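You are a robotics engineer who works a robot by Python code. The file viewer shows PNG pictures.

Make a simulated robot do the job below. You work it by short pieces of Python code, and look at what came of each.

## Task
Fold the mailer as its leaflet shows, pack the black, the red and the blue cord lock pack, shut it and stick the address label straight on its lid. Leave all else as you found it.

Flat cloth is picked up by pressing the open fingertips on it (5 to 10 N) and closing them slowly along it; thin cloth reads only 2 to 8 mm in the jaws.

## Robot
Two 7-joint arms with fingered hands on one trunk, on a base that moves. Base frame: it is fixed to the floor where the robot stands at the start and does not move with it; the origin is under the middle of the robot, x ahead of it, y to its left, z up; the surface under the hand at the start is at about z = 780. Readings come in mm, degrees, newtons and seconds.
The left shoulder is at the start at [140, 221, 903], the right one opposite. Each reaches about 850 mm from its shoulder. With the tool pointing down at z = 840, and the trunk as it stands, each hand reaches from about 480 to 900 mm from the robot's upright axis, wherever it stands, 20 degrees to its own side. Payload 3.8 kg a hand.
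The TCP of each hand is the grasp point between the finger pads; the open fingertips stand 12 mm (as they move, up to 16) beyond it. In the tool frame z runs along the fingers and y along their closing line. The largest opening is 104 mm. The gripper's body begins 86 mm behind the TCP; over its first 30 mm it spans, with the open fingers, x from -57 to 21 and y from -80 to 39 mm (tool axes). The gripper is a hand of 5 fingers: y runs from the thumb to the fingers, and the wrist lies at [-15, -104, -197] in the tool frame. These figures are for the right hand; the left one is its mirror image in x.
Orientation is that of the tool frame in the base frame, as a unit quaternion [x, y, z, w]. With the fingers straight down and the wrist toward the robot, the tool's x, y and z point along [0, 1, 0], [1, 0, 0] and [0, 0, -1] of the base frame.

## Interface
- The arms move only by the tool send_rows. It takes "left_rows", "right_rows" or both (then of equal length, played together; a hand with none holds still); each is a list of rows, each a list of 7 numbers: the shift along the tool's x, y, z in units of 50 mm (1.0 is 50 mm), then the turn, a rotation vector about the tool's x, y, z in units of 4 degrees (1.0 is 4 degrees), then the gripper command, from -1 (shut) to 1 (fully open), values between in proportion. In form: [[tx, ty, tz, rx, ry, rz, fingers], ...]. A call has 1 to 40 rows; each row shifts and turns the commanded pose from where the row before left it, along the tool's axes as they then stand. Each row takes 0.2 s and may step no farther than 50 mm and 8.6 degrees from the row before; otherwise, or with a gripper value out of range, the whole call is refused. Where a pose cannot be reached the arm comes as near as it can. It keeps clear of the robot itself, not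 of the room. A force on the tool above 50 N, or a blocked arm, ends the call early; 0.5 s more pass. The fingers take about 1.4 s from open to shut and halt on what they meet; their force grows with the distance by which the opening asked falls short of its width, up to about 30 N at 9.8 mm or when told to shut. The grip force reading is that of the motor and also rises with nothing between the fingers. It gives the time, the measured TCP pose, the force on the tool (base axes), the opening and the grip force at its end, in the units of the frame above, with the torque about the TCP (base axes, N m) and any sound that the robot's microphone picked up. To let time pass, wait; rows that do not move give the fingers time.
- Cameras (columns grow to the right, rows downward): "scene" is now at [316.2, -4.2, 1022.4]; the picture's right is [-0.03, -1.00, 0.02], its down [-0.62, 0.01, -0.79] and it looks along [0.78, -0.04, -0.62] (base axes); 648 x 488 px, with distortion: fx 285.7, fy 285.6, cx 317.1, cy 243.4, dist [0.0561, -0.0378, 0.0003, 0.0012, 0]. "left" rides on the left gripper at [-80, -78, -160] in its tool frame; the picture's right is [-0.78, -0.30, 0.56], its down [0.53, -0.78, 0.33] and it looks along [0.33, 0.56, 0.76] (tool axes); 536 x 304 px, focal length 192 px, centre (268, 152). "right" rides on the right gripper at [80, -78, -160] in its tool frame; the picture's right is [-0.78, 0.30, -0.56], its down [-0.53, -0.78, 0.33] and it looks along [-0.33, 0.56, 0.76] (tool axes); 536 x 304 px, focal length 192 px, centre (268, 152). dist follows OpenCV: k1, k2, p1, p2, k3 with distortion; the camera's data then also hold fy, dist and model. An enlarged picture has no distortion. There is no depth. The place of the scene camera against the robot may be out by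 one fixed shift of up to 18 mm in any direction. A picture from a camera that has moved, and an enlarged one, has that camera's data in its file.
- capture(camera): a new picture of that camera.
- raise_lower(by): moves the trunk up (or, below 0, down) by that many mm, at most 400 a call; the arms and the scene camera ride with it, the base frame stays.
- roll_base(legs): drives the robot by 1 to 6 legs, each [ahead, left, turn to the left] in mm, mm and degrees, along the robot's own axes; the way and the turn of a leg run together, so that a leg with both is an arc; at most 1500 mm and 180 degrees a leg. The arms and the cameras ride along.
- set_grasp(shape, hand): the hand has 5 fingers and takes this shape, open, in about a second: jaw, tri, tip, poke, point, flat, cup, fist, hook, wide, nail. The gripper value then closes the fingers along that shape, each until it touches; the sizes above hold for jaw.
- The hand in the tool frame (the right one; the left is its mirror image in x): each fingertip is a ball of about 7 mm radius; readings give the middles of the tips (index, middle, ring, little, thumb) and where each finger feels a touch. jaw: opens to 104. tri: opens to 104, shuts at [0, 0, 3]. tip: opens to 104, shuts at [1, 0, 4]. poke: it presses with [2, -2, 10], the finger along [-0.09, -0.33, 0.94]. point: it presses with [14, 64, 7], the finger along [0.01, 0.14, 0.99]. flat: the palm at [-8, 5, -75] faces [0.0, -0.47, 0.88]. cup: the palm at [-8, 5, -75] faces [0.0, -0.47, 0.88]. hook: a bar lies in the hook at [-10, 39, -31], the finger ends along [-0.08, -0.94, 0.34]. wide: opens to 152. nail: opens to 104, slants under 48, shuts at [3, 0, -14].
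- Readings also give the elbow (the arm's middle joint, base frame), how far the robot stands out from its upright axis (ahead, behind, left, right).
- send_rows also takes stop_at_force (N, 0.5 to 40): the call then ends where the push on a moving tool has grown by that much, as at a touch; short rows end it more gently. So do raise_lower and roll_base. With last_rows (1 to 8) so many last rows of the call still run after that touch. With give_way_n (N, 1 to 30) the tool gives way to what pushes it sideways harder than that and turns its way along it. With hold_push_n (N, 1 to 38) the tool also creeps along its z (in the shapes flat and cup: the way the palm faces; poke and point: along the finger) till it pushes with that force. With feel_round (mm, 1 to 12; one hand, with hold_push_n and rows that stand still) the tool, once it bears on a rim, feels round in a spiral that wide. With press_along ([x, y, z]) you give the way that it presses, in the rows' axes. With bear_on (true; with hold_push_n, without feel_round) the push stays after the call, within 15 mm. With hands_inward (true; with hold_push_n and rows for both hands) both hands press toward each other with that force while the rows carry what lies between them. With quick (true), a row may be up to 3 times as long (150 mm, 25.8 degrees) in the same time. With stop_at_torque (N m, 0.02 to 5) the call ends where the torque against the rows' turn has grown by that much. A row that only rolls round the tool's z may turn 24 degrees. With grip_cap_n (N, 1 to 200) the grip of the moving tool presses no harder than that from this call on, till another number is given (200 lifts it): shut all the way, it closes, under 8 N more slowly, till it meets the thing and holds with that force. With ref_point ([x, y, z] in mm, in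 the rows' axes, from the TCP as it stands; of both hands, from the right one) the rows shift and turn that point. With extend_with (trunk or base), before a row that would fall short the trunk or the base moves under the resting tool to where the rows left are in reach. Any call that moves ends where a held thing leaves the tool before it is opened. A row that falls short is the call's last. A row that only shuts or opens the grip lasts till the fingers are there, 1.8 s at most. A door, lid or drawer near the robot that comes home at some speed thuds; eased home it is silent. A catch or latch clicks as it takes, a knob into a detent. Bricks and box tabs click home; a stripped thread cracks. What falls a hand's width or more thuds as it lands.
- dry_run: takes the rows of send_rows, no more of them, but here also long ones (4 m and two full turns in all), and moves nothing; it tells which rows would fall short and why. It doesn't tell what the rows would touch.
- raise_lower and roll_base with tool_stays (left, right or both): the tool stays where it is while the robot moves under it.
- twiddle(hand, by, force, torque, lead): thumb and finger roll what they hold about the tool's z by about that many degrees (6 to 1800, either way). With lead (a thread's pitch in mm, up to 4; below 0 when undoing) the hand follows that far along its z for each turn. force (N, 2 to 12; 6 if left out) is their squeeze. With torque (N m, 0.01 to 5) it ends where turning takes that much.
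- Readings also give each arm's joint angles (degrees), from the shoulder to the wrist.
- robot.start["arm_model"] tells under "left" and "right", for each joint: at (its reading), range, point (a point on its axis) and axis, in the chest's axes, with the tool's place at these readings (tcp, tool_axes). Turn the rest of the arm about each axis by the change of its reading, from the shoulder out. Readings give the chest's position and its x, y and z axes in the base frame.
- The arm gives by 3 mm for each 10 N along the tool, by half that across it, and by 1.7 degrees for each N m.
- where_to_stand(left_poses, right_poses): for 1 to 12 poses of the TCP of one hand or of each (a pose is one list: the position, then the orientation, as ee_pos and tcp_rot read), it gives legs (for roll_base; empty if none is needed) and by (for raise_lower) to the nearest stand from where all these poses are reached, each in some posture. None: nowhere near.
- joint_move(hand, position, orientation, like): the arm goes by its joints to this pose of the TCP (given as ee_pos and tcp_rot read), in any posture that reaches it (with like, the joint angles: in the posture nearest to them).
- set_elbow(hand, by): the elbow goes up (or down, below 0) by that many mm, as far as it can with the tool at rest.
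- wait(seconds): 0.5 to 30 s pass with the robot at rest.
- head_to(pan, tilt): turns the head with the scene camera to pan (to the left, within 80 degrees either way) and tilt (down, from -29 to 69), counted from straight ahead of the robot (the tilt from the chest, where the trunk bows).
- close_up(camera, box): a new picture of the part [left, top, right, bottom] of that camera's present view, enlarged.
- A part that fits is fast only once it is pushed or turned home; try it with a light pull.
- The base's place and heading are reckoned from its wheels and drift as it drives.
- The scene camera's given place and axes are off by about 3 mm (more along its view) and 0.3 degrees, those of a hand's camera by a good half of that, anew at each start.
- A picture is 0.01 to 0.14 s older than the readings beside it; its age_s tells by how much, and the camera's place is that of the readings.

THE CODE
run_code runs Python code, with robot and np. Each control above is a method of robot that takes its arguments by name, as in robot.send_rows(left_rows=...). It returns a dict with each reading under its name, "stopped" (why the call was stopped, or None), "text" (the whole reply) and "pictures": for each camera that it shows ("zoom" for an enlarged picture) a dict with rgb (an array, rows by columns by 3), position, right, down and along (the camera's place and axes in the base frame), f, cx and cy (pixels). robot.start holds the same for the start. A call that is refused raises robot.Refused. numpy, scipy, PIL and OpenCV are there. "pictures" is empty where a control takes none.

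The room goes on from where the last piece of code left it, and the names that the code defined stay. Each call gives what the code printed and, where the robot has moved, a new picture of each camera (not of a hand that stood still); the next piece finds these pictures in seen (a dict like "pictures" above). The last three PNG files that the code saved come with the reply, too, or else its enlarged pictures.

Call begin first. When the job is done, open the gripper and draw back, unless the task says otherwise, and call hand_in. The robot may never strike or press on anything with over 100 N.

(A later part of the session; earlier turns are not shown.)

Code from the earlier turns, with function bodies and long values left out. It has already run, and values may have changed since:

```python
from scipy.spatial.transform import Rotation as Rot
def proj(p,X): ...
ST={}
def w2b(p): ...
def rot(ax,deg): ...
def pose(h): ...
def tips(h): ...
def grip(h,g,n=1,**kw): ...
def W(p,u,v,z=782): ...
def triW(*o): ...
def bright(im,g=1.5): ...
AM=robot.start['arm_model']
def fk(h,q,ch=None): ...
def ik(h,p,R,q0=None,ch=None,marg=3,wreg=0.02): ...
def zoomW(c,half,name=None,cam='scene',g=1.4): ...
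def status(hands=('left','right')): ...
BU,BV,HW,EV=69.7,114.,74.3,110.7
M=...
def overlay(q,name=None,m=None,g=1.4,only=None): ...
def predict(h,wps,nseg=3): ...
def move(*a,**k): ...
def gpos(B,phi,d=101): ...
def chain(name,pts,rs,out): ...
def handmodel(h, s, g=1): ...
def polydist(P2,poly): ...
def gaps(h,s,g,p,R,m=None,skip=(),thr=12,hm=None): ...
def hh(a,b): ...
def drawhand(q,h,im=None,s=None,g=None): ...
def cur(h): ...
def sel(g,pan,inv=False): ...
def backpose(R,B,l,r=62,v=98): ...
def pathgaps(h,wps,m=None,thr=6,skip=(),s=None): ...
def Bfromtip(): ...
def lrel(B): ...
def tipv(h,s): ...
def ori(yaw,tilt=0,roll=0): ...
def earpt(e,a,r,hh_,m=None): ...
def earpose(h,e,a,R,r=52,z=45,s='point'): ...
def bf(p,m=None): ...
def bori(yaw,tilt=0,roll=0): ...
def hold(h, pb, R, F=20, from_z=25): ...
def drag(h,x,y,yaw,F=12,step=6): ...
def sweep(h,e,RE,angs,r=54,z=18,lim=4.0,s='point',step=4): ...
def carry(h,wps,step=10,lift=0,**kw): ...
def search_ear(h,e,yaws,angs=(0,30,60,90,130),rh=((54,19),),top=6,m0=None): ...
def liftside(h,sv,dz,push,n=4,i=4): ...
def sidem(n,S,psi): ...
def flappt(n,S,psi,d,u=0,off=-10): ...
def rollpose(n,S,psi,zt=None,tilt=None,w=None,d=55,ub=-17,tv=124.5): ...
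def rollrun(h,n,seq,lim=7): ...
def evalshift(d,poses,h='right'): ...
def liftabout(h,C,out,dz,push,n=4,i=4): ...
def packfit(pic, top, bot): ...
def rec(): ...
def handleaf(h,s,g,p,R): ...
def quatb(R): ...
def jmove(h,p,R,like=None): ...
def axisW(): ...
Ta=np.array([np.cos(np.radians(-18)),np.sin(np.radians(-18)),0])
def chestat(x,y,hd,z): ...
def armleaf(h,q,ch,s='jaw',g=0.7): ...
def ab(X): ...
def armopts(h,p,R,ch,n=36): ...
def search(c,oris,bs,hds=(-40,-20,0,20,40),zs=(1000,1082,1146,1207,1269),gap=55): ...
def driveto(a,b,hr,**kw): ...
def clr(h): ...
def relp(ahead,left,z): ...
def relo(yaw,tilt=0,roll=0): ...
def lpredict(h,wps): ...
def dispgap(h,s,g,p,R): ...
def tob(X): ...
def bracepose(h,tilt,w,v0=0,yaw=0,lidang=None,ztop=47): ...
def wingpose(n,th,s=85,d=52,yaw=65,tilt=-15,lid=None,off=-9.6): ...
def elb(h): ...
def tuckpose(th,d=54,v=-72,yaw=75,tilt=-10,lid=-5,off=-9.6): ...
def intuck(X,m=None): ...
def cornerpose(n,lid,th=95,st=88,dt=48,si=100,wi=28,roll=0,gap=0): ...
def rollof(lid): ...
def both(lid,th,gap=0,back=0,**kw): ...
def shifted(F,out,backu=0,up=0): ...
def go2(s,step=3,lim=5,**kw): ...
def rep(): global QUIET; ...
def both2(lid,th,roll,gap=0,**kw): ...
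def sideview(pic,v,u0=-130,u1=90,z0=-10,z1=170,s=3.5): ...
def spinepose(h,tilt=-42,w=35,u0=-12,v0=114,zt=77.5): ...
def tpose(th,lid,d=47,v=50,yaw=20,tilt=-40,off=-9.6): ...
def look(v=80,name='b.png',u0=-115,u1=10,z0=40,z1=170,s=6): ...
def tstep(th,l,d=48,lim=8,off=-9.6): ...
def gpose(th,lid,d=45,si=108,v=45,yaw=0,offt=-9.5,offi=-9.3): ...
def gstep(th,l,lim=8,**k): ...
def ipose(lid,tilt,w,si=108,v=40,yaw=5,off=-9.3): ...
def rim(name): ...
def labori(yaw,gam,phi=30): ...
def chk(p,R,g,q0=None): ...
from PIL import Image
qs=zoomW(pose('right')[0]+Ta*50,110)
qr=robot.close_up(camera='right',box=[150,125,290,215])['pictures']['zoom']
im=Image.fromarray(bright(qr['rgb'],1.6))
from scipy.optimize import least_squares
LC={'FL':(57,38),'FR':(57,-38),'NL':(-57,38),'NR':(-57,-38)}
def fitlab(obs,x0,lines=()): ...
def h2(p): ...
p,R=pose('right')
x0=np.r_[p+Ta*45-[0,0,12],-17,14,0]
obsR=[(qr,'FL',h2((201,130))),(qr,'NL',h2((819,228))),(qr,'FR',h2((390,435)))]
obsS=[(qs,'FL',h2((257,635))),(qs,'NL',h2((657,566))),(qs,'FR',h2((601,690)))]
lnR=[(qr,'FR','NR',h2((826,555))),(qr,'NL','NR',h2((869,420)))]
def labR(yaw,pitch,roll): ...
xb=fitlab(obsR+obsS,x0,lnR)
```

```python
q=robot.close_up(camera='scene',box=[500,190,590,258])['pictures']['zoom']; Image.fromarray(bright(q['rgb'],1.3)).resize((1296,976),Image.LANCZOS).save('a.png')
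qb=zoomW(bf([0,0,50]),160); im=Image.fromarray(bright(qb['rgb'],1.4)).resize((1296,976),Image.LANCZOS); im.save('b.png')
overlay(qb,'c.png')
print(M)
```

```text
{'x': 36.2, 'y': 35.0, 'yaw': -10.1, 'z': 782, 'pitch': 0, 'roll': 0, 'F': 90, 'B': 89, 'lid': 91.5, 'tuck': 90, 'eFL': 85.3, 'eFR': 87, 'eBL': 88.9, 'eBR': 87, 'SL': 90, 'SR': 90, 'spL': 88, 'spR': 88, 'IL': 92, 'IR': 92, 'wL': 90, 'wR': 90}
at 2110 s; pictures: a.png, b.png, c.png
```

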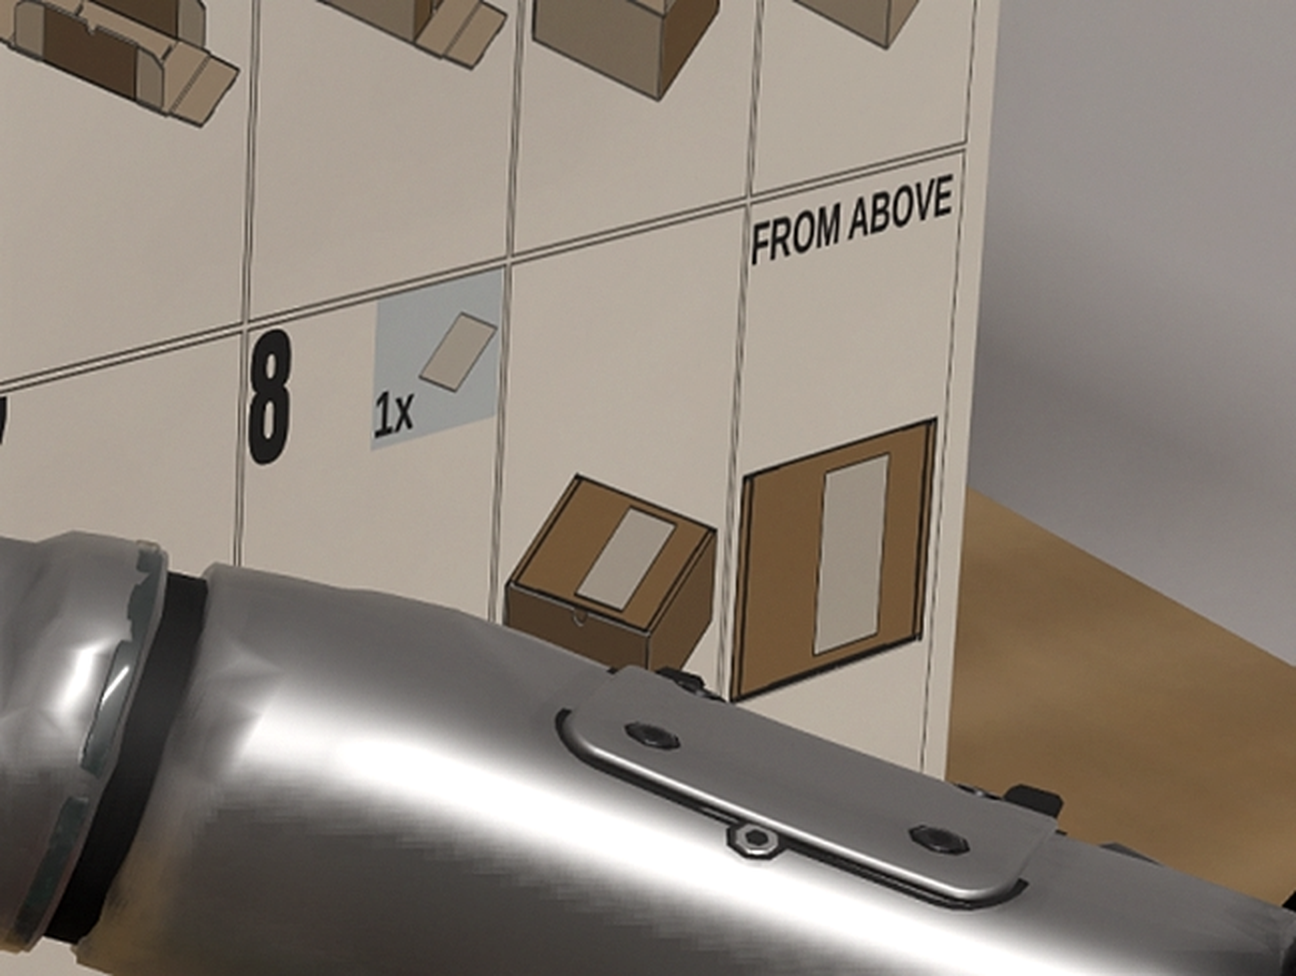

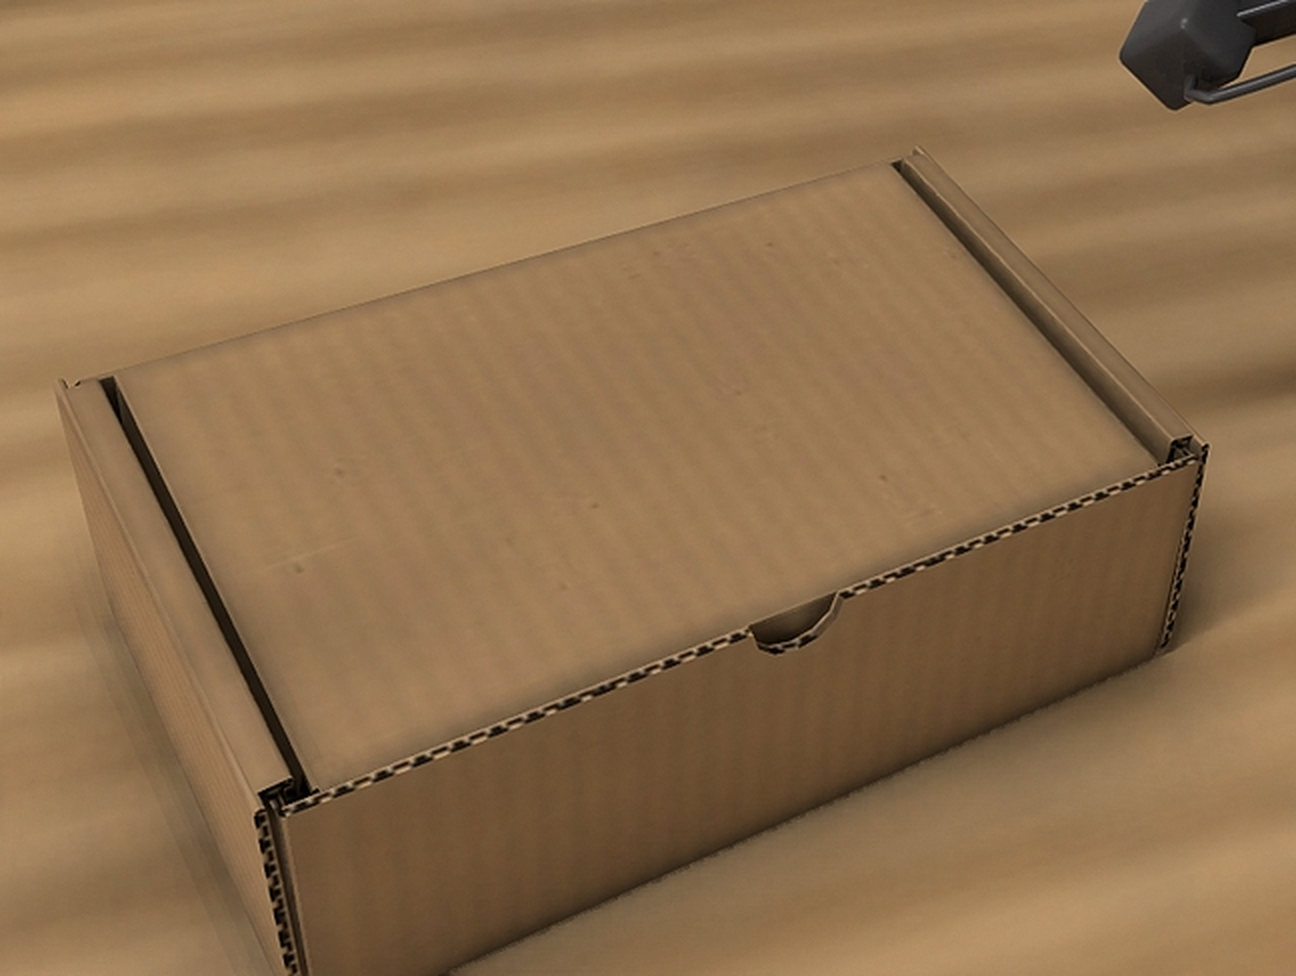

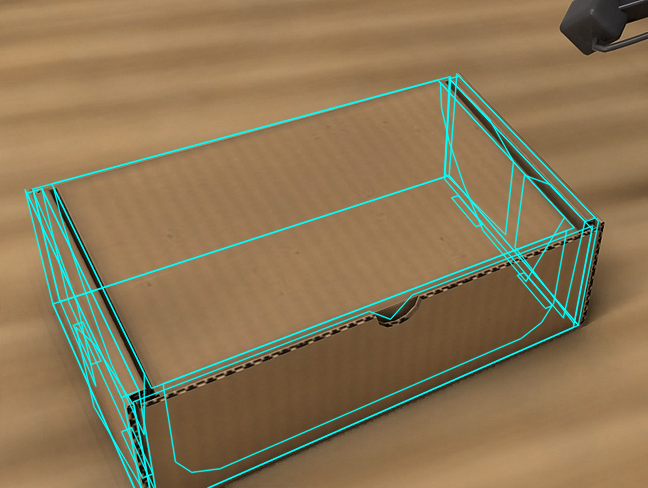

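```python
print(BU,BV)
for nm,px in dict(RL=(57,381),RR=(919,147),FL=(258,812),FR=(1209,445),lidRL=(116,377),lidRR=(893,160),notchL=(749,628),notchR=(841,595)).items():
    X=W(qb,*h2(px),858); print(nm,X.round(1),tob(X).round(1))
print(tob(W(qb,*h2((1169,647)),780)))
import cv2
Hm=cv2.getPerspectiveTransform(np.float32([[745,476],[937,418],[921,639],[731,702]]),np.float32([[71,114],[71,-114],[-71,-114],[-71,114]]))
print(cv2.perspectiveTransform(np.float32([[[825,472],[890,452],[877,633],[813,656]]]),Hm))
print(ST['right'].keys() if isinstance(ST,dict) and 'right' in ST else ST.keys())
```

```text
69.7 114.0
RL [123.3 134.1 858. ] [ 68.3 112.8  76. ]
RR [ 84.  -90.9 858. ] [  69.1 -115.6   76. ]
FL [-15.3 158.8 858. ] [-72.4 112.9  76. ]
FR [-55.1 -66.8 858. ] [ -72.  -116.2   76. ]
lidRL [117.1 123.4 858. ] [ 64.2 101.2  76. ]
lidRR [ 83.2 -80.7 858. ] [  66.5 -105.6   76. ]
notchL [-34.6  57.7 858. ] [-73.7  10.   76. ]
notchR [-39.1  36.1 858. ] [-74.3 -12.1  76. ]
[ -69.1 -119.    -2. ]
[[[ 58.1  18.8]
  [ 58.2 -58.8]
  [-57.4 -58.4]
  [-58.7  18.6]]]
dict_keys(['stopped', 't', 'left_ee_pos', 'left_tcp_rot', 'left_contact_force', 'left_torque', 'left_grip_width', 'left_gripper_force', 'left_shape', 'left_fingertips', 'left_joint angles', 'left_elbow', 'right_ee_pos', 'right_tcp_rot', 'right_contact_force', 'right_torque', 'right_grip_width', 'right_gripper_force', 'right_shape', 'right_fingertips', 'right_joint angles', 'right_elbow', 'trunk travel left (down, up)', 'robot x, y, heading', 'stands out', 'chest position', 'chest axes', 'head pan, tilt', 'left_mean force', 'right_mean force', "right joints allow a turn about the tool's z of", "left joints allow a turn about the tool's z of", 'right hand out of reach, approached as far as the arm can', 'left_touch', 'stopped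 in row 13 (left hand)', 'stopped in row 7 (left hand)', 'left_still pressing with', 'right_touch', 'stopped in row 12 (right hand)', 'stopped in row 9 (right hand)', 'stopped in row 11 (left hand)', 'right_still pressing with', 'stopped in row 9 (left hand)', 'stopped in row 8 (left hand)', 'left hand out of reach, approached as far as the arm can', 'stopped in row 1 (left hand)', 'stopped in row 6 (right hand)', 'stopped in row 4 (right hand)', 'stopped in row 11 (right hand)', 'stopped in row 5 (right hand)', 'stopped in row 10 (left hand)', 'stopped in row 2 (left hand)', 'heard', 'stopped in row 10 (right hand)', 'stopped in row 8 (right hand)', 'stopped in row 2 (right hand)', 'stopped in row 7 (right hand)', 'stopped in row 6 (left hand)', 'stopped in row 5 (left hand)', 'stopped in row 3 (left hand)'])
at 2110 s; pictures: none, as the robot has not moved
```

```python
c=bf([-1.7,-1.5,0]); M['x'],M['y']=float(c[0].round(1)),float(c[1].round(1)); Rz=rot('z',M['yaw'])
p,R=pose('right'); Rl=labR(*xb[3:6]); cl=xb[:3]
print('TCP in label',Rl.T@(p-cl)); print('tips in label',(tips('right')-cl)@Rl); print('thumb touch',Rl.T@(np.array([69.6,-289,955.6])-cl))
Rhl=Rl.T@R; phl=Rl.T@(p-cl)
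print(Rhl.round(2))
def handfor(far,pitch,roll=0,yaw=None):
    Rt=labR(M['yaw'] if yaw is None else yaw,pitch,roll); c=far-Rt@np.array([57,0,0.]); return c+Rt@phl,Rt@Rhl
print(ST['right_joint angles'],AM['right']['range'])
for pit,rl in[(29,14),(29,0),(35,0),(40,0)]:
    p1,R1=handfor(bf([58,-19,76]),pit,rl)
    pf=bf([-45,-19,76+19])
    for pp in (p1,pf):
        q,e1,e2=ik('right',pp,R1); pts=fk('right',q)[2]
        print(pit,rl,tob(pp).round(),e1,e2,np.round(q).astype(int),'elbow',ab(pts[3]),'wrist',ab(pts[5]),gaps('right','tri',-1,pp,R1,thr=40))
```

```text
TCP in label [-49.2  -0.7  -1.1]
tips in label [[ -41.1    4.1   -0.1]
 [ -52.7   -8.4    2. ]
 [-115.7   19.4   -5.8]
 [-127.9   13.8   -4.4]
 [ -46.8   -2.6   -6.2]]
thumb touch [-46.9  -1.   -2.7]
[[ 0.6  0.1  0.8]
 [ 0.8  0.2 -0.6]
 [-0.2  1.   0.1]]
[54.9, 80.1, -54.3, 101.6, -27.1, -57.9, 90.0] [[-66.0, 170.0], [-23.0, 147.0], [-147.0, 147.0], [2.0, 144.0], [-164.0, 164.0], [-115.0, 115.0], [-172.0, 172.0]]
29 14 [-35. -19. 126.] 0.0 0.0 [  48   52  -67  131  -48 -103   67] elbow (-294, -215, 915) wrist (-216, 105, 913) {'t/F': 33.7, 't/lid': 32.9, 't_tip/lid': 34.8, 't/tuck': 34.5}
29 14 [-45. -19.  95.] 0.0 0.0 [  44   52  -69  129  -52 -103   70] elbow (-305, -215, 905) wrist (-226, 104, 882) {'i/F': 36.4, 'i_tip/F': 34.4, 'm/F': 37.1, 'm_tip/F': 30.2, 'r/F': 37.7, 't/F': 3.0, 't_tip/F': 13.1, 'i/lid': 21.9, 'i_tip/lid': 13.2, 'm/lid': 29.7, 'm_tip/lid': 18.7, 'r/lid': 39.5, 't/lid': 2.0, 't_tip/lid': 3.5, 'i/tuck': 34.4, 'i_tip/tuck': 31.6, 'm/tuck': 36.2, 'm_tip/tuck': 28.3, 't/tuck': 3.0, 't_tip/tuck': 10.8}
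29 0 [-35. -20. 127.] 0.0 0.0 [ 46  58 -69 132 -54 -94  63] elbow (-310, -237, 929) wrist (-225, 79, 892) {'t/F': 29.8, 't/lid': 29.6, 't_tip/lid': 34.7, 't/tuck': 30.7}
29 0 [-45. -19.  95.] 0.0 0.0 [ 42  57 -71 130 -59 -95  66] elbow (-318, -235, 919) wrist (-235, 78, 860) {'i/F': 33.8, 'i_tip/F': 33.2, 'm/F': 37.5, 'm_tip/F': 32.3, 'r/F': 36.9, 't/F': -1.0, 't_tip/F': 12.9, 'i/lid': 19.4, 'i_tip/lid': 12.2, 'm/lid': 30.0, 'm_tip/lid': 20.6, 'r/lid': 38.8, 't/lid': 0.1, 't_tip/lid': 3.2, 'i/tuck': 31.5, 'i_tip/tuck': 30.5, 'm/tuck': 36.6, 'm_tip/tuck': 30.5, 'r/tuck': 39.5, 't/tuck': 0.8, 't_tip/tuck': 10.5, 'cam/table': 27.3, 'cam_tip/table': 16.6, 'wrist_tip/table': 28.1}
35 0 [-30. -20. 136.] 0.0 0.0 [ 50  59 -68 135 -44 -94  58] elbow (-302, -239, 941) wrist (-220, 80, 923) {}
35 0 [-45. -19.  95.] 0.0 0.0 [ 44  59 -70 133 -51 -95  62] elbow (-315, -238, 927) wrist (-235, 78, 882) {'i/F': 34.0, 'i_tip/F': 32.8, 'm/F': 38.6, 'm_tip/F': 32.7, 't/F': 1.7, 't_tip/F': 12.7, 'i/lid': 18.8, 'i_tip/lid': 11.1, 'm/lid': 30.0, 'm_tip/lid': 20.3, 't/lid': 2.5, 't_tip/lid': 4.1, 'i/tuck': 31.6, 'i_tip/tuck': 29.9, 'm/tuck': 37.5, 'm_tip/tuck': 30.8, 't/tuck': 3.7, 't_tip/tuck': 10.6, 'cam_tip/table': 30.2}
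40 0 [-24. -20. 143.] 0.0 0.0 [ 54  60 -67 136 -35 -94  54] elbow (-294, -239, 950) wrist (-213, 80, 948) {}
40 0 [-45. -19.  95.] 0.0 0.0 [ 47  59 -70 135 -44 -95  59] elbow (-310, -240, 934) wrist (-234, 78, 899) {'i/F': 34.1, 'i_tip/F': 32.3, 'm/F': 39.4, 'm_tip/F': 33.0, 't/F': 4.1, 't_tip/F': 12.8, 'i/lid': 18.2, 'i_tip/lid': 10.2, 'm/lid': 29.8, 'm_tip/lid': 19.9, 't/lid': 4.3, 't_tip/lid': 4.8, 'i/tuck': 31.7, 'i_tip/tuck': 29.3, 'm/tuck': 38.2, 'm_tip/tuck': 31.0, 't/tuck': 5.6, 't_tip/tuck': 10.8}
at 2110 s; pictures: none, as the robot has not moved
```

```python
print(ST['left_joint angles'],elb('left'))
p1,R1=handfor(bf([58,-19,76]),35,0); pf=bf([-45,-19,95]); ph=p1+[0,0,25]
for yw,tl,rl in [(-30,0,0),(-45,0,0),(-60,0,0),(-75,0,0),(-90,0,0),(-60,-20,0),(-75,-20,0),(-90,-20,0)]:
    Rr=bori(yw,tl,rl); pl=bf([44,-19,91])
    q,e1,e2=ik('left',pl,Rr); pts=fk('left',q)[2]
    print(yw,tl,rl,e1,e2,np.round(q).astype(int),'elbow',ab(pts[3]),'wrist',ab(pts[5]),hh(('left','jaw',-1,pl,Rr),('right','tri',-1,pf,R1)),hh(('left','jaw',-1,pl,Rr),('right','tri',-1,p1,R1)))
print('cur left vs hover',hh(cur('left'),('right','tri',-1,ph,R1)))
p,R=pose('right')
mid=(p+ph)/2; mid[2]=975
wp=[(np.r_[(p[:2]*2+ph[:2])/3,975],R1,-1),(np.r_[ph[:2],975],R1,-1),(ph,R1,-1)]
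print(ph); r=move(right=wp,step=10,dry=True)
```

```text
[84.2, 37.6, -59.0, 105.6, 53.9, -80.1, 66.5] (-317, 610, 1008)
-30 0 0 0.4 0.1 [102 -20 -88  43  65 -60  37] elbow (-241, 331, 1066) wrist (-23, 84, 1070) (43, 't', 'm') (16, 't', 'i_tip')
-45 0 0 0.0 0.0 [ 94 -20 -72  41  60 -61  13] elbow (-243, 332, 1040) wrist (-6, 105, 1070) (48, 't', 'i') (22, 't', 'i_tip')
-60 0 0 1.0 0.4 [102 -20 -87  34  92 -54 -10] elbow (-241, 331, 1067) wrist (14, 123, 1070) (53, 't', 'i') (18, 'cam_tip', 'palm')
-75 0 0 6.7 2.7 [102 -20 -89  30 107 -55 -32] elbow (-241, 331, 1069) wrist (27, 140, 1067) (59, 't', 'i') (27, 'cam_tip', 'r')
-90 0 0 14.9 6.0 [102 -20 -89  27 116 -58 -51] elbow (-241, 331, 1068) wrist (36, 153, 1064) (60, 'i_tip', 'i_tip') (41, 'cam_tip', 'm')
-60 -20 0 0.0 0.0 [ 84  -4 -70  63  63 -42   0] elbow (-243, 411, 985) wrist (-22, 170, 1023) (31, 'cam_tip', 'palm') (-1, 'cam_tip', 'palm')
-75 -20 0 0.0 0.0 [ 80 -11 -55  50  76 -52 -35] elbow (-247, 378, 977) wrist (18, 188, 1023) (52, 'cam_tip', 'palm') (19, 'cam_tip', 'palm')
-90 -20 0 1.4 0.5 [ 95 -20 -75  19 122 -58 -69] elbow (-243, 331, 1042) wrist (57, 197, 1022) (60, 'i_tip', 'i_tip') (43, 'i', 'i_tip')
cur left vs hover (179, 't_tip', 'cam_tip')
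[  1.7  19.6 943. ]
every row is in reach
right fingertips at the last pose, as now bent (base frame): [[512.0, 446.0, 942.0], [509.0, 432.0, 949.0], [446.0, 436.0, 979.0], [440.0, 428.0, 988.0], [506.0, 437.0, 940.0]]
at 2110 s; pictures: scene
```

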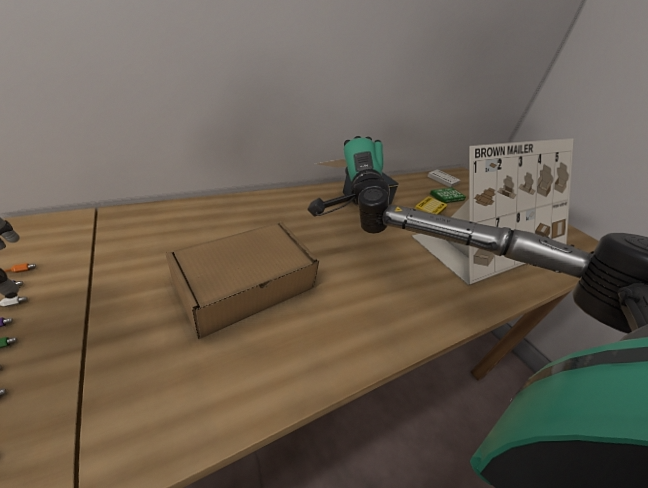

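```python
r=move(right=wp,step=12,ang=2)
print(elb('right'),ST['right_joint angles'])
qs=zoomW(bf([0,-19,110]),130); Image.fromarray(bright(qs['rgb'],1.4)).resize((1296,976),Image.LANCZOS).save('a.png')
qr=robot.close_up(camera='right',box=[150,125,290,215])['pictures']['zoom']
im=Image.fromarray(bright(qr['rgb'],1.6)); im.resize((im.size[0]*2,im.size[1]*2),Image.LANCZOS).save('b.png')
```

```text
touch right i W[  8.   22.5 936.3] m W[ -2.2  10.1 945.1] t W[  2.8  17.1 940.6]
  right tri p [  3.3  18.6 943.4] F [-0.1 -0.5  0. ] w 0.0 gf 15.2 idx [ 10.4  22.9 938.3] th [  1.   17.  937.9] clr 206
(-296, -241, 950) [53.3, 60.7, -66.4, 137.7, -40.0, -94.4, 55.9]
at 2117 s; pictures: scene, right, a.png, b.png
```

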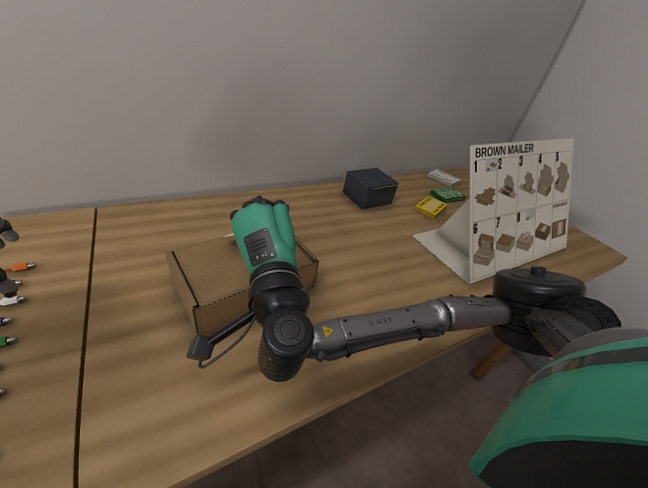

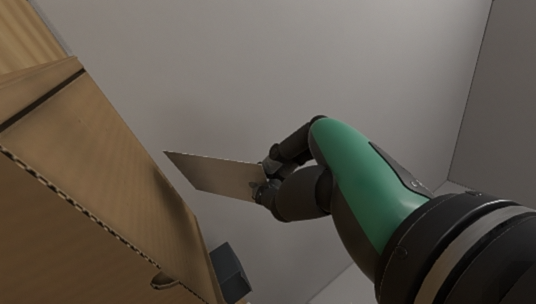

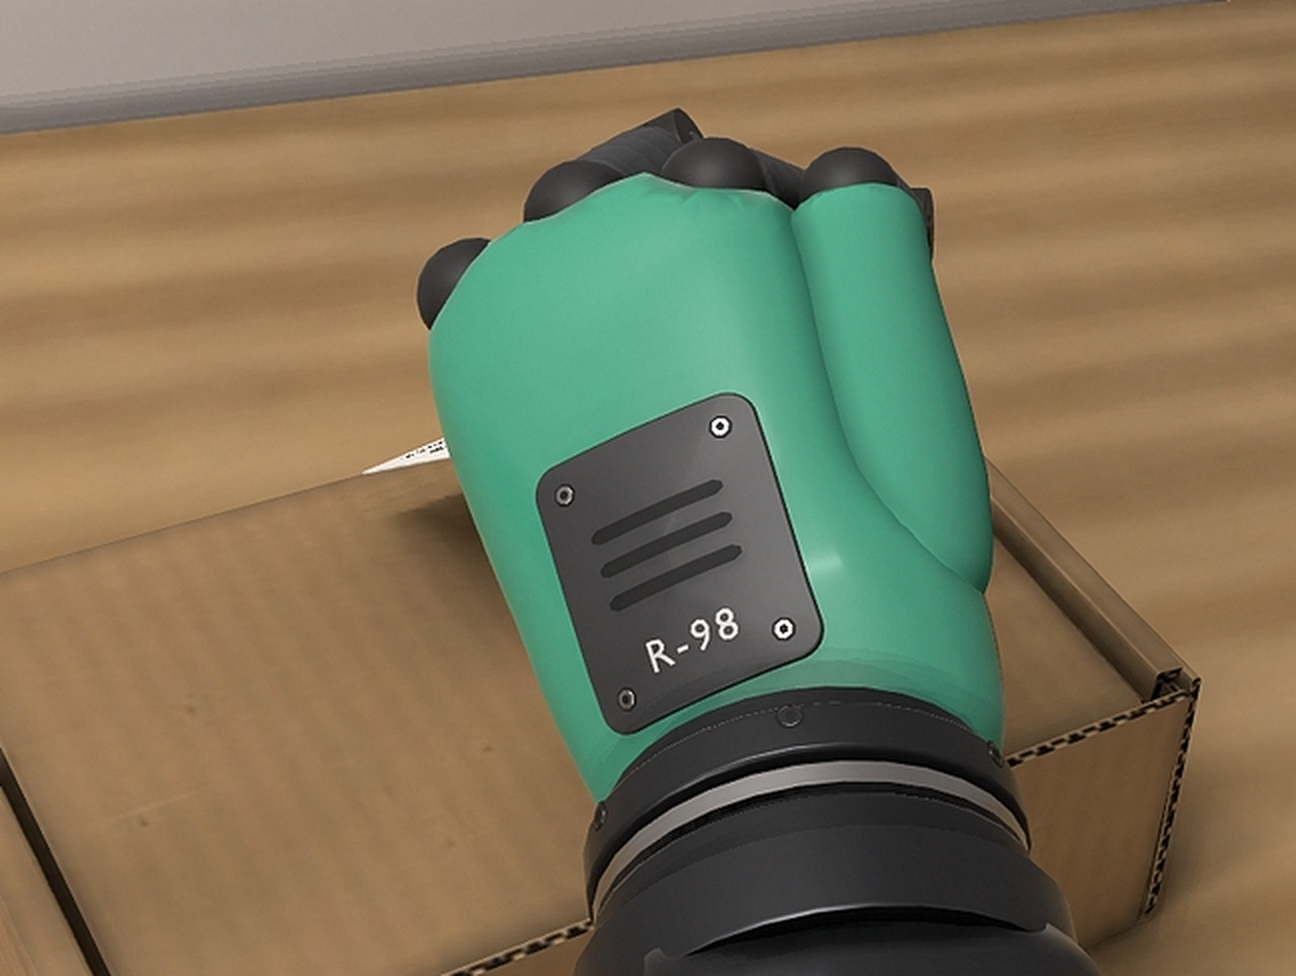

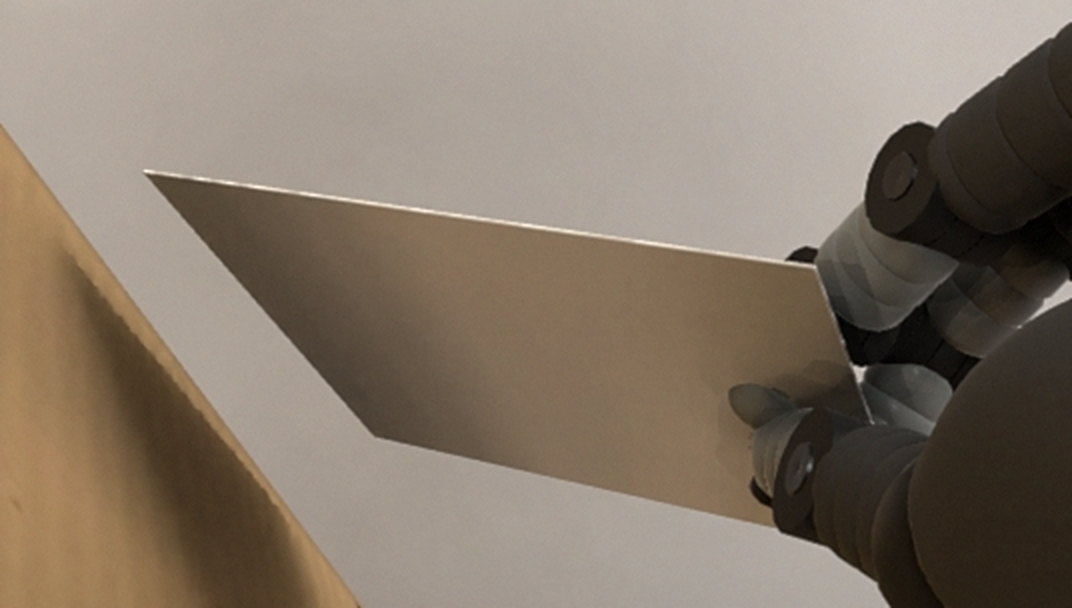

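```python
def labbox(x):
    for k in LC: print(' box',k,tob(x[:3]+labR(*x[3:6])@np.array([*LC[k],0.])).round(1))
    print(' yaw rel',round(x[3]-M['yaw'],1))
p,R=pose('right')
x0=np.r_[p+Ta*40-[0,0,28],-10,35,0]
obsR=[(qr,'FL',h2((144,171))),(qr,'NL',h2((816,266))),(qr,'FR',h2((375,437)))]
obsS=[(qs,'FL',h2((361,473)))]
lnR=[(qr,'FR','NR',h2((822,546))),(qr,'NL','NR',h2((872,421)))]
xr=fitlab(obsR,x0,lnR); xb=fitlab(obsR+obsS,x0,lnR); labbox(xb)
Rl=labR(*xb[3:6]); cl=xb[:3]
print('TCP in label',Rl.T@(p-cl)); print('tips in label',(tips('right')-cl)@Rl); print((Rl.T@R).round(2))
```

```text
lab [ 38.5  18.  911.9  -8.   37.6  -5.5] res [-0.  -0.3 -0.   0.3  0.   0.4  0.3 -0.1]
FL [ 86.3  49.4 874.2]
FR [ 80.2 -26.1 880. ]
NL [ -3.2  62.  943.7]
NR [ -9.3 -13.5 949.5]
lab [ 40.8  14.6 912.   -7.7  38.4  -5.3] res [ 0.8  0.9 -0.1  0.6  0.   0.9 -1.7 -0.   0.8 -0.4]
FL [ 88.   46.4 873.9]
FR [ 82.2 -29.2 879.4]
NL [ -0.6  58.3 944.6]
NR [ -6.4 -17.3 950.2]
 box FL [50.6 21.8 91.9]
 box FR [ 58.2 -53.6  97.4]
 box NL [-38.7  18.  162.6]
 box NR [-31.1 -57.4 168.2]
 yaw rel 2.4
TCP in label [-49.   -1.1   1.1]
tips in label [[ -40.8    4.1    1.6]
 [ -54.4  -10.1    4.4]
 [-114.5   21.6   -5. ]
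 [-127.    16.3   -5.1]
 [ -47.3   -2.5   -4.6]]
[[ 0.7  0.   0.8]
 [ 0.8  0.1 -0.7]
 [-0.1  1.   0.1]]
at 2117 s; pictures: none, as the robot has not moved
```

```python
RP=bori(-72,-22,0); pl=bf([50,75,165])
print(hh(('left','jaw',-1,pl,RP),cur('right')))
wp=[(pl,RP,-1)]
print(predict('left',wp))
p0,R0_=pose('left')
for s in np.linspace(0,1,6):
    Rm=R0_@Rot.from_rotvec(Rot.from_matrix(R0_.T@RP).as_rotvec()*s).as_matrix(); pm=p0+(pl-p0)*s
    print(s,hh(('left','jaw',-1,pm,Rm),cur('right')),gaps('left','jaw',-1,pm,Rm,thr=30))
r=move(left=wp,step=15,ang=4,dry=True)
```

```text
(78, 'i', 'i')
(999, 0, array([ 85. ,   8.7, -58.1,  71.3,  84.1, -54.6, -24.5]))
0.0 (206, 't', 'cam_tip') {}
0.2 (186, 't', 'cam_tip') {}
0.4 (169, 'cam_tip', 'palm') {}
0.6000000000000001 (140, 'i', 'i') {}
0.8 (107, 'i', 'i') {}
1.0 (78, 'i', 'i') {}
every row is in reach
left fingertips at the last pose, as now bent (base frame): [[569.0, 517.0, 961.0], [581.0, 529.0, 960.0], [594.0, 540.0, 965.0], [602.0, 553.0, 979.0], [515.0, 591.0, 925.0]]
at 2117 s; pictures: scene
```

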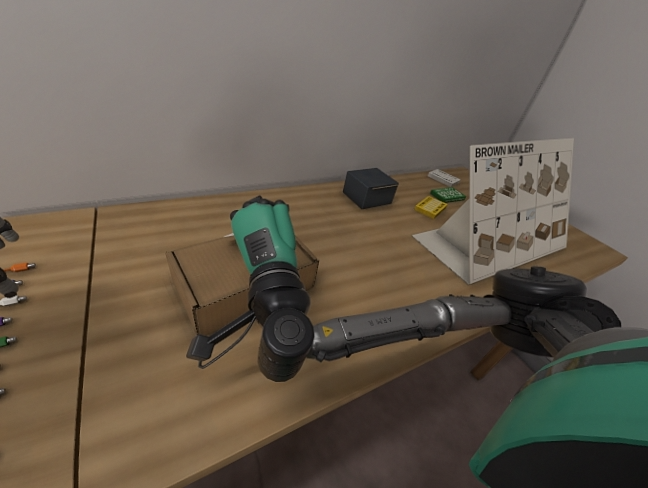

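```python
grip('left',-1,2,grip_cap_n=8)
r=move(left=wp,step=15,ang=4)
ql=zoomW(bf([10,-10,100]),130,cam='left'); im=Image.fromarray(bright(ql['rgb'],1.3)); im.resize((im.size[0]*2,im.size[1]*2),Image.LANCZOS).save('a.png')
status()
```

```text
touch right i W[  8.4  22.4 936.3] m W[ -2.1  11.  945.8] t W[  2.6  17.  941.1]
  left jaw p [115.6 310.3 941.2] F [-0.2  0.7 -0.6] w 0.0 gf 7.6 idx [117.8 303.6 939. ] th [110.8 310.2 939.1] 
  touch right i W[  8.4  22.4 936.2] m W[ -1.6  10.4 944.7] t W[  2.   15.9 940.8]
  left jaw p [ 95.7  97.2 947.3] F [-0.2  0.7 -0.7] w 0.0 gf 8.0 idx [ 90.9  92.1 944.6] th [ 95.2 100.7 943.5] 
  left jaw p [ 95.7  97.2 947.3] F [-0.2  0.7 -0.7] w 0.0 gf 8.0 idx [ 90.9  92.1 944.6] th [ 95.2 100.7 943.5] 
  right tri p [  3.3  18.4 943.7] F [-0.7 -0.3  0.2] w 0.0 gf 14.9 idx [ 10.4  22.8 938.6] th [  1.3  16.7 938.1] clr 206
at 2125 s; pictures: scene, left, a.png
```

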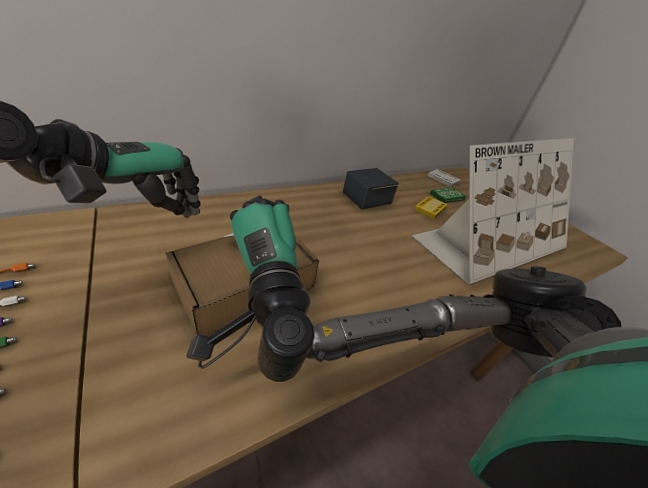

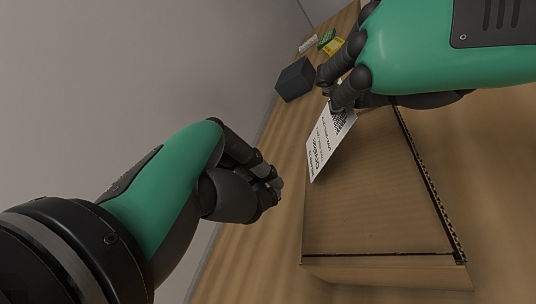

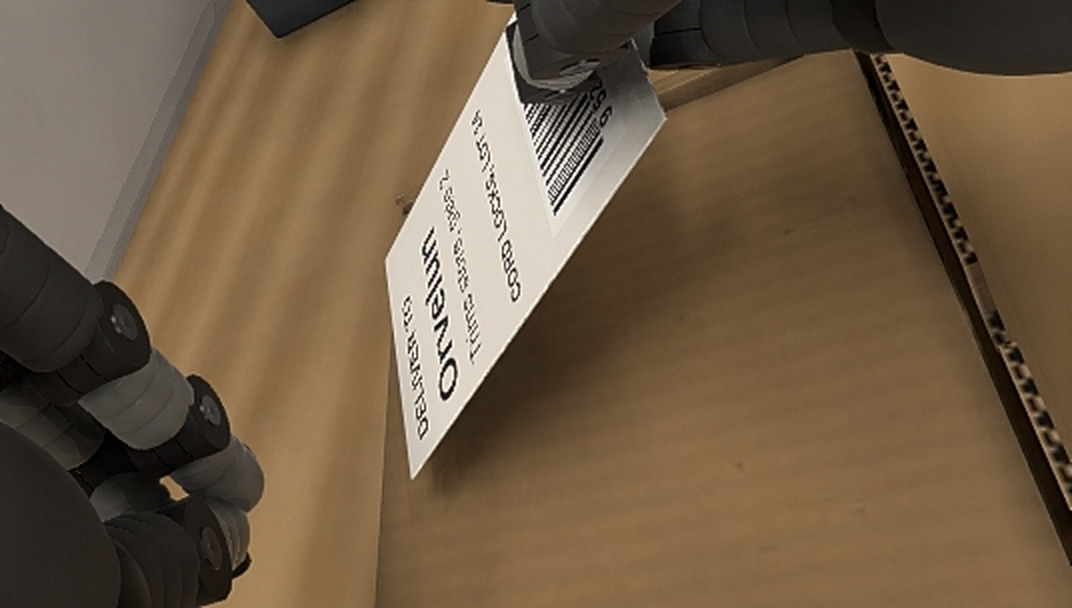

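```python
from scipy.ndimage import map_coordinates, gaussian_filter
def edgepts(pic,A,B,ts,rng_mm,sign=0):
    im=gaussian_filter(pic['rgb'].astype(float),(0.8,0.8,0)); H,Wd=im.shape[:2]; out=[]
    a=proj(pic,w2b(A)); b=proj(pic,w2b(B)); t_=(b-a)/np.linalg.norm(b-a); n=np.array([-t_[1],t_[0]])
    for t in ts:
        X=w2b(A+(B-A)*t); c=proj(pic,X); d=np.dot(X-pic['position'],pic['along']); k=rng_mm*pic['f']/d
        s=np.arange(-k,k,0.25); P=c+s[:,None]*n
        if P.min()<2 or P[:,0].max()>Wd-3 or P[:,1].max()>H-3: continue
        v=sum(np.stack([map_coordinates(im[...,ch],[(P+j*t_)[:,1],(P+j*t_)[:,0]],order=1) for ch in range(3)],1) for j in(-2,-1,0,1,2))/5
        g=np.linalg.norm(v[4:]-v[:-4],axis=1); i=g.argmax()
        if 0<i<len(g)-1 and g[i]>3: out.append(P[i+2])
    return out
def lpt(x,k): return x[:3]+labR(*x[3:6])@np.array([*LC[k],0.])
def fitlab2(spec,x0,rng=(5,2),flat=None):
    x=np.array(x0,float)
    for r_ in rng:
        L=[]
        for pic,k1,k2,t0,t1 in spec:
            for px in edgepts(pic,lpt(x,k1),lpt(x,k2),np.linspace(t0,t1,12),r_): L.append((pic,k1,k2,px))
        def res(x):
            o=[]
            cache={}
            for pic,k1,k2,px in L:
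                key=(id(pic),k1,k2)
                if key not in cache:
                    X1=w2b(lpt(x,k1)); X2=w2b(lpt(x,k2)); a=proj(pic,X1); b=proj(pic,X2); d=np.dot((X1+X2)/2-pic['position'],pic['along'])
                    n=np.array([-(b-a)[1],(b-a)[0]]); cache[key]=(a,n/np.linalg.norm(n)*d/pic['f'])
                a,n=cache[key]; o.append(np.dot(px-a,n))
            return np.array(o)
        s=least_squares(res,x,loss='soft_l1',f_scale=0.3); x=s.x
    print('lab',x.round(1),'n',len(L),'med res',np.median(abs(s.fun)).round(2),'max',abs(s.fun).max().round(1)); labbox(x)
    return x
def drawlab(pic,x,name,g=1.3):
    im=cv2.resize(bright(pic['rgb'],g),None,fx=2,fy=2,interpolation=cv2.INTER_CUBIC)
    P=proj(pic,np.array([w2b(lpt(x,k)) for k in('FL','FR','NR','NL')]))*2+0.5
    cv2.polylines(im,[np.int32(P*8)],True,(255,0,0),1,cv2.LINE_AA,3)
    P=proj(pic,np.array([w2b(bf(k)) for k in([69.7,114,76],[69.7,-114,76],[-69.7,-114,76],[-69.7,114,76])]))*2+0.5
    cv2.polylines(im,[np.int32(P*8)],True,(0,255,255),1,cv2.LINE_AA,3)
    Image.fromarray(im).save(name)
qr=robot.close_up(camera='right',box=[140,120,290,215])['pictures']['zoom']
obsL=[(ql,'FL',h2((412,479))),(ql,'FR',h2((385,262))),(ql,'NL',h2((667,117)))]
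xl=fitlab(obsL,xb,[(ql,'FR','NR',h2((513,14)))]); labbox(xl)
xL=fitlab2([(ql,'FL','FR',.05,.95),(ql,'FL','NL',.05,.95),(ql,'FR','NR',.05,.6),(ql,'NL','NR',.03,.25)],xl,(1.5,1))
xR=fitlab2([(qr,'FL','FR',.05,.95),(qr,'FL','NL',.05,.95),(qr,'FR','NR',.05,.7),(qr,'NL','NR',.03,.3)],xr,(3,1.5))
xB=fitlab2([(ql,'FL','FR',.05,.95),(ql,'FL','NL',.05,.95),(ql,'FR','NR',.05,.6),(ql,'NL','NR',.03,.25),(qr,'FL','FR',.05,.95),(qr,'FL','NL',.05,.95),(qr,'FR','NR',.05,.7),(qr,'NL','NR',.03,.3)],xr,(4,2.5))
drawlab(ql,xB,'a.png'); drawlab(qr,xB,'b.png')
ql2=robot.close_up(camera='left',box=[250,80,500,300])['pictures']['zoom']; drawlab(ql2,xB,'c.png')
```

```text
lab [ 39.6  17.  911.4  -7.2  38.1  -5.7] res [ 0.1  0.1 -0.1 -0.1 -0.1 -0.  -0.1]
FL [ 86.5  49.2 873.2]
FR [ 81.7 -26.4 879.2]
NL [ -2.5  60.4 943.6]
NR [ -7.3 -15.2 949.5]
 box FL [48.7 24.3 91.2]
 box FR [ 57.2 -51.   97.2]
 box NL [-40.9  19.8 161.6]
 box NR [-32.4 -55.5 167.5]
 yaw rel 2.9
lab [ 39.2  19.6 913.4  -8.1  38.3  -6.2] n 47 med res 0.06 max 0.4
 box FL [48.1 26.1 92.9]
 box FR [ 55.9 -49.2  99.3]
 box NL [-41.2  23.  163.6]
 box NR [-33.5 -52.4 170. ]
 yaw rel 2.0
lab [ 39.6  16.7 912.4  -7.5  38.2  -5.8] n 48 med res 0.03 max 0.3
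 box FL [48.9 23.8 92.1]
 box FR [ 57.1 -51.5  98.1]
 box NL [-40.6  19.7 162.7]
 box NR [-32.4 -55.6 168.7]
 yaw rel 2.6
lab [ 39.3  17.5 912.3  -7.7  38.1  -6. ] n 96 med res 0.13 max 1.8
 box FL [48.5 24.4 91.9]
 box FR [ 56.6 -51.   98.2]
 box NL [-41.1  20.6 162.3]
 box NR [-33.1 -54.7 168.6]
 yaw rel 2.4
at 2125 s; pictures: a.png, b.png, c.png
```

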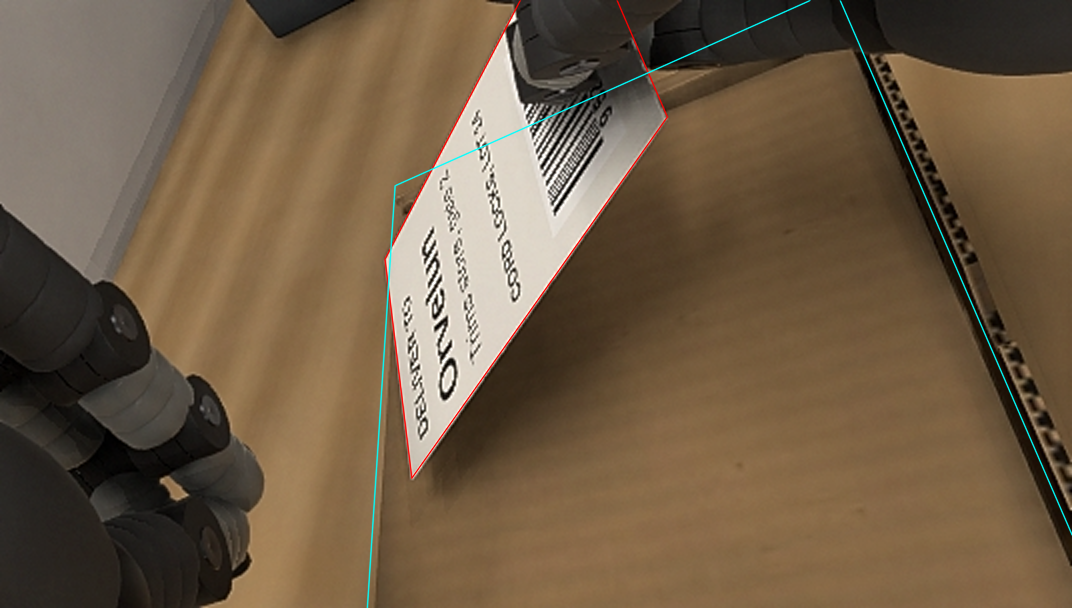

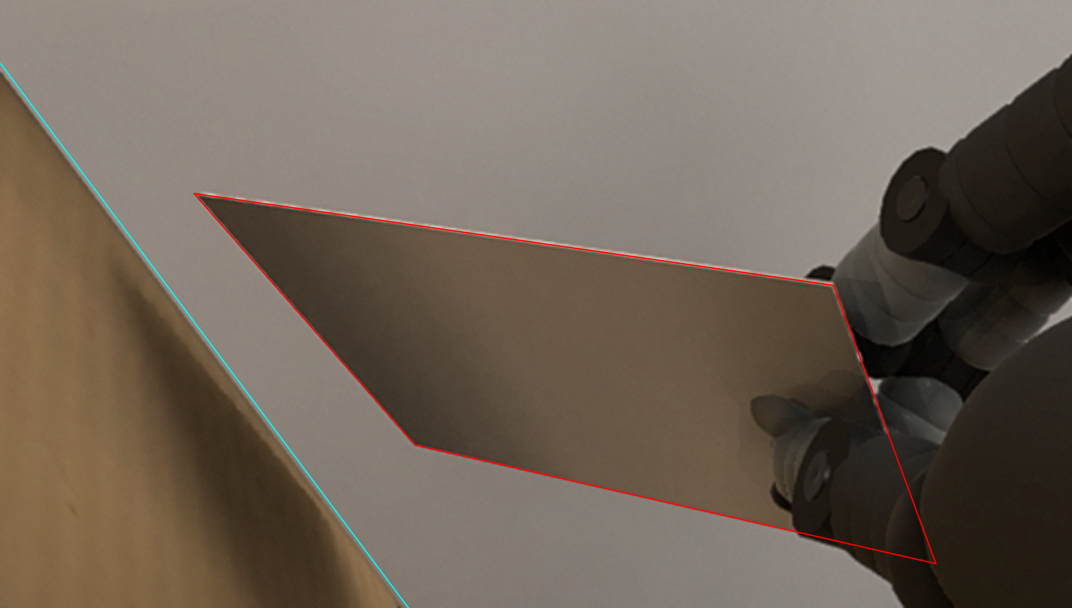

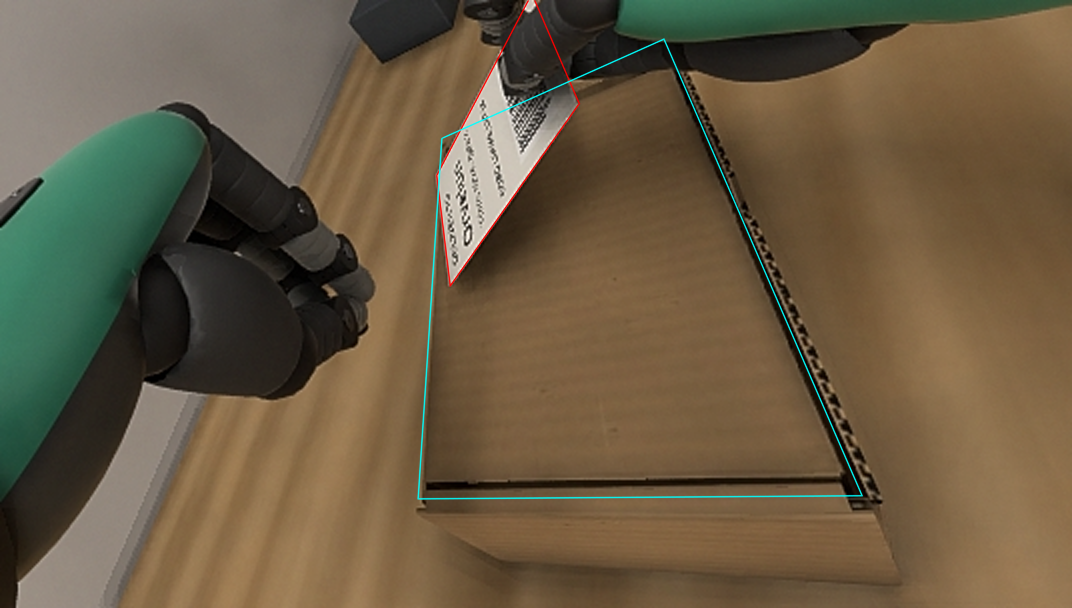

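```python
def sethl(x):
    global Rhl,phl
    p,R=pose('right'); Rl=labR(*x[3:6]); Rhl=Rl.T@R; phl=Rl.T@(p-x[:3])
def labpred():
    p,R=pose('right'); Rl=R@Rhl.T; e=Rot.from_matrix(Rl).as_euler('ZYX',degrees=True); return np.r_[p-Rl@phl,e]
def meas(x0=None,rng=(4,2),draw=True):
    global ql,qr
    x0=labpred() if x0 is None else x0
    ql=zoomW(x0[:3],130,cam='left'); qr=zoomW(x0[:3],110,cam='right')
    xL=fitlab2([(ql,'FL','FR',.05,.95),(ql,'FL','NL',.05,.95),(ql,'FR','NR',.05,.6),(ql,'NL','NR',.03,.25)],x0,rng)
    xR=fitlab2([(qr,'FL','FR',.05,.95),(qr,'FL','NL',.05,.95),(qr,'FR','NR',.05,.7),(qr,'NL','NR',.03,.3)],x0,rng)
    drawlab(ql,xL,'a.png'); drawlab(qr,xR,'b.png'); return xL,xR
sethl(xB)
p1,R1=handfor(bf([57,-17,76+12]),36,0)
print(tob(p1),gaps('right','tri',-1,bf([-45,-17,95]),R1,thr=35))
r=move(right=[(p1,R1,-1)],step=3,ang=1)
xL,xR=meas()
```

```text
[-26.2 -21.2 151.3] {'i_tip/F': 33.7, 'm_tip/F': 31.4, 't/F': 3.2, 't_tip/F': 12.8, 'i/lid': 20.2, 'i_tip/lid': 11.9, 'm/lid': 30.0, 'm_tip/lid': 19.6, 't/lid': 2.4, 't_tip/lid': 3.8, 'i/tuck': 33.3, 'i_tip/tuck': 30.8, 'm_tip/tuck': 29.6, 't/tuck': 3.3, 't_tip/tuck': 10.6}
  touch right i W[  9.5  20.6 929.4] m W[ -1.8  11.7 934.8] t W[  3.   17.5 931.8]
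  right tri p [  3.6  18.  935.1] F [-0.3  0.5 -0.1] w 0.0 gf 14.4 idx [ 11.4  20.4 933. ] th [  1.7  16.9 929.3] clr 206
Traceback (most recent call last):
  File "code279", line 17, in <module>
    xL,xR=meas()
          ~~~~^^
  File "code279", line 10, in meas
    xL=fitlab2([(ql,'FL','FR',.05,.95),(ql,'FL','NL',.05,.95),(ql,'FR','NR',.05,.6),(ql,'NL','NR',.03,.25)],x0,rng)
  File "code278", line 19, in fitlab2
    for px in edgepts(pic,lpt(x,k1),lpt(x,k2),np.linspace(t0,t1,12),r_): L.append((pic,k1,k2,px))
              ~~~~~~~^^^^^^^^^^^^^^^^^^^^^^^^^^^^^^^^^^^^^^^^^^^^^^^^^^
  File "code278", line 8, in edgepts
    if P.min()<2 or P[:,0].max()>Wd-3 or P[:,1].max()>H-3: continue
       ~~~~~^^
ValueError: zero-size array to reduction operation minimum which has no identity
at 2127 s; pictures: scene, right, 2164_zoom.png, 2166_zoom.png
```

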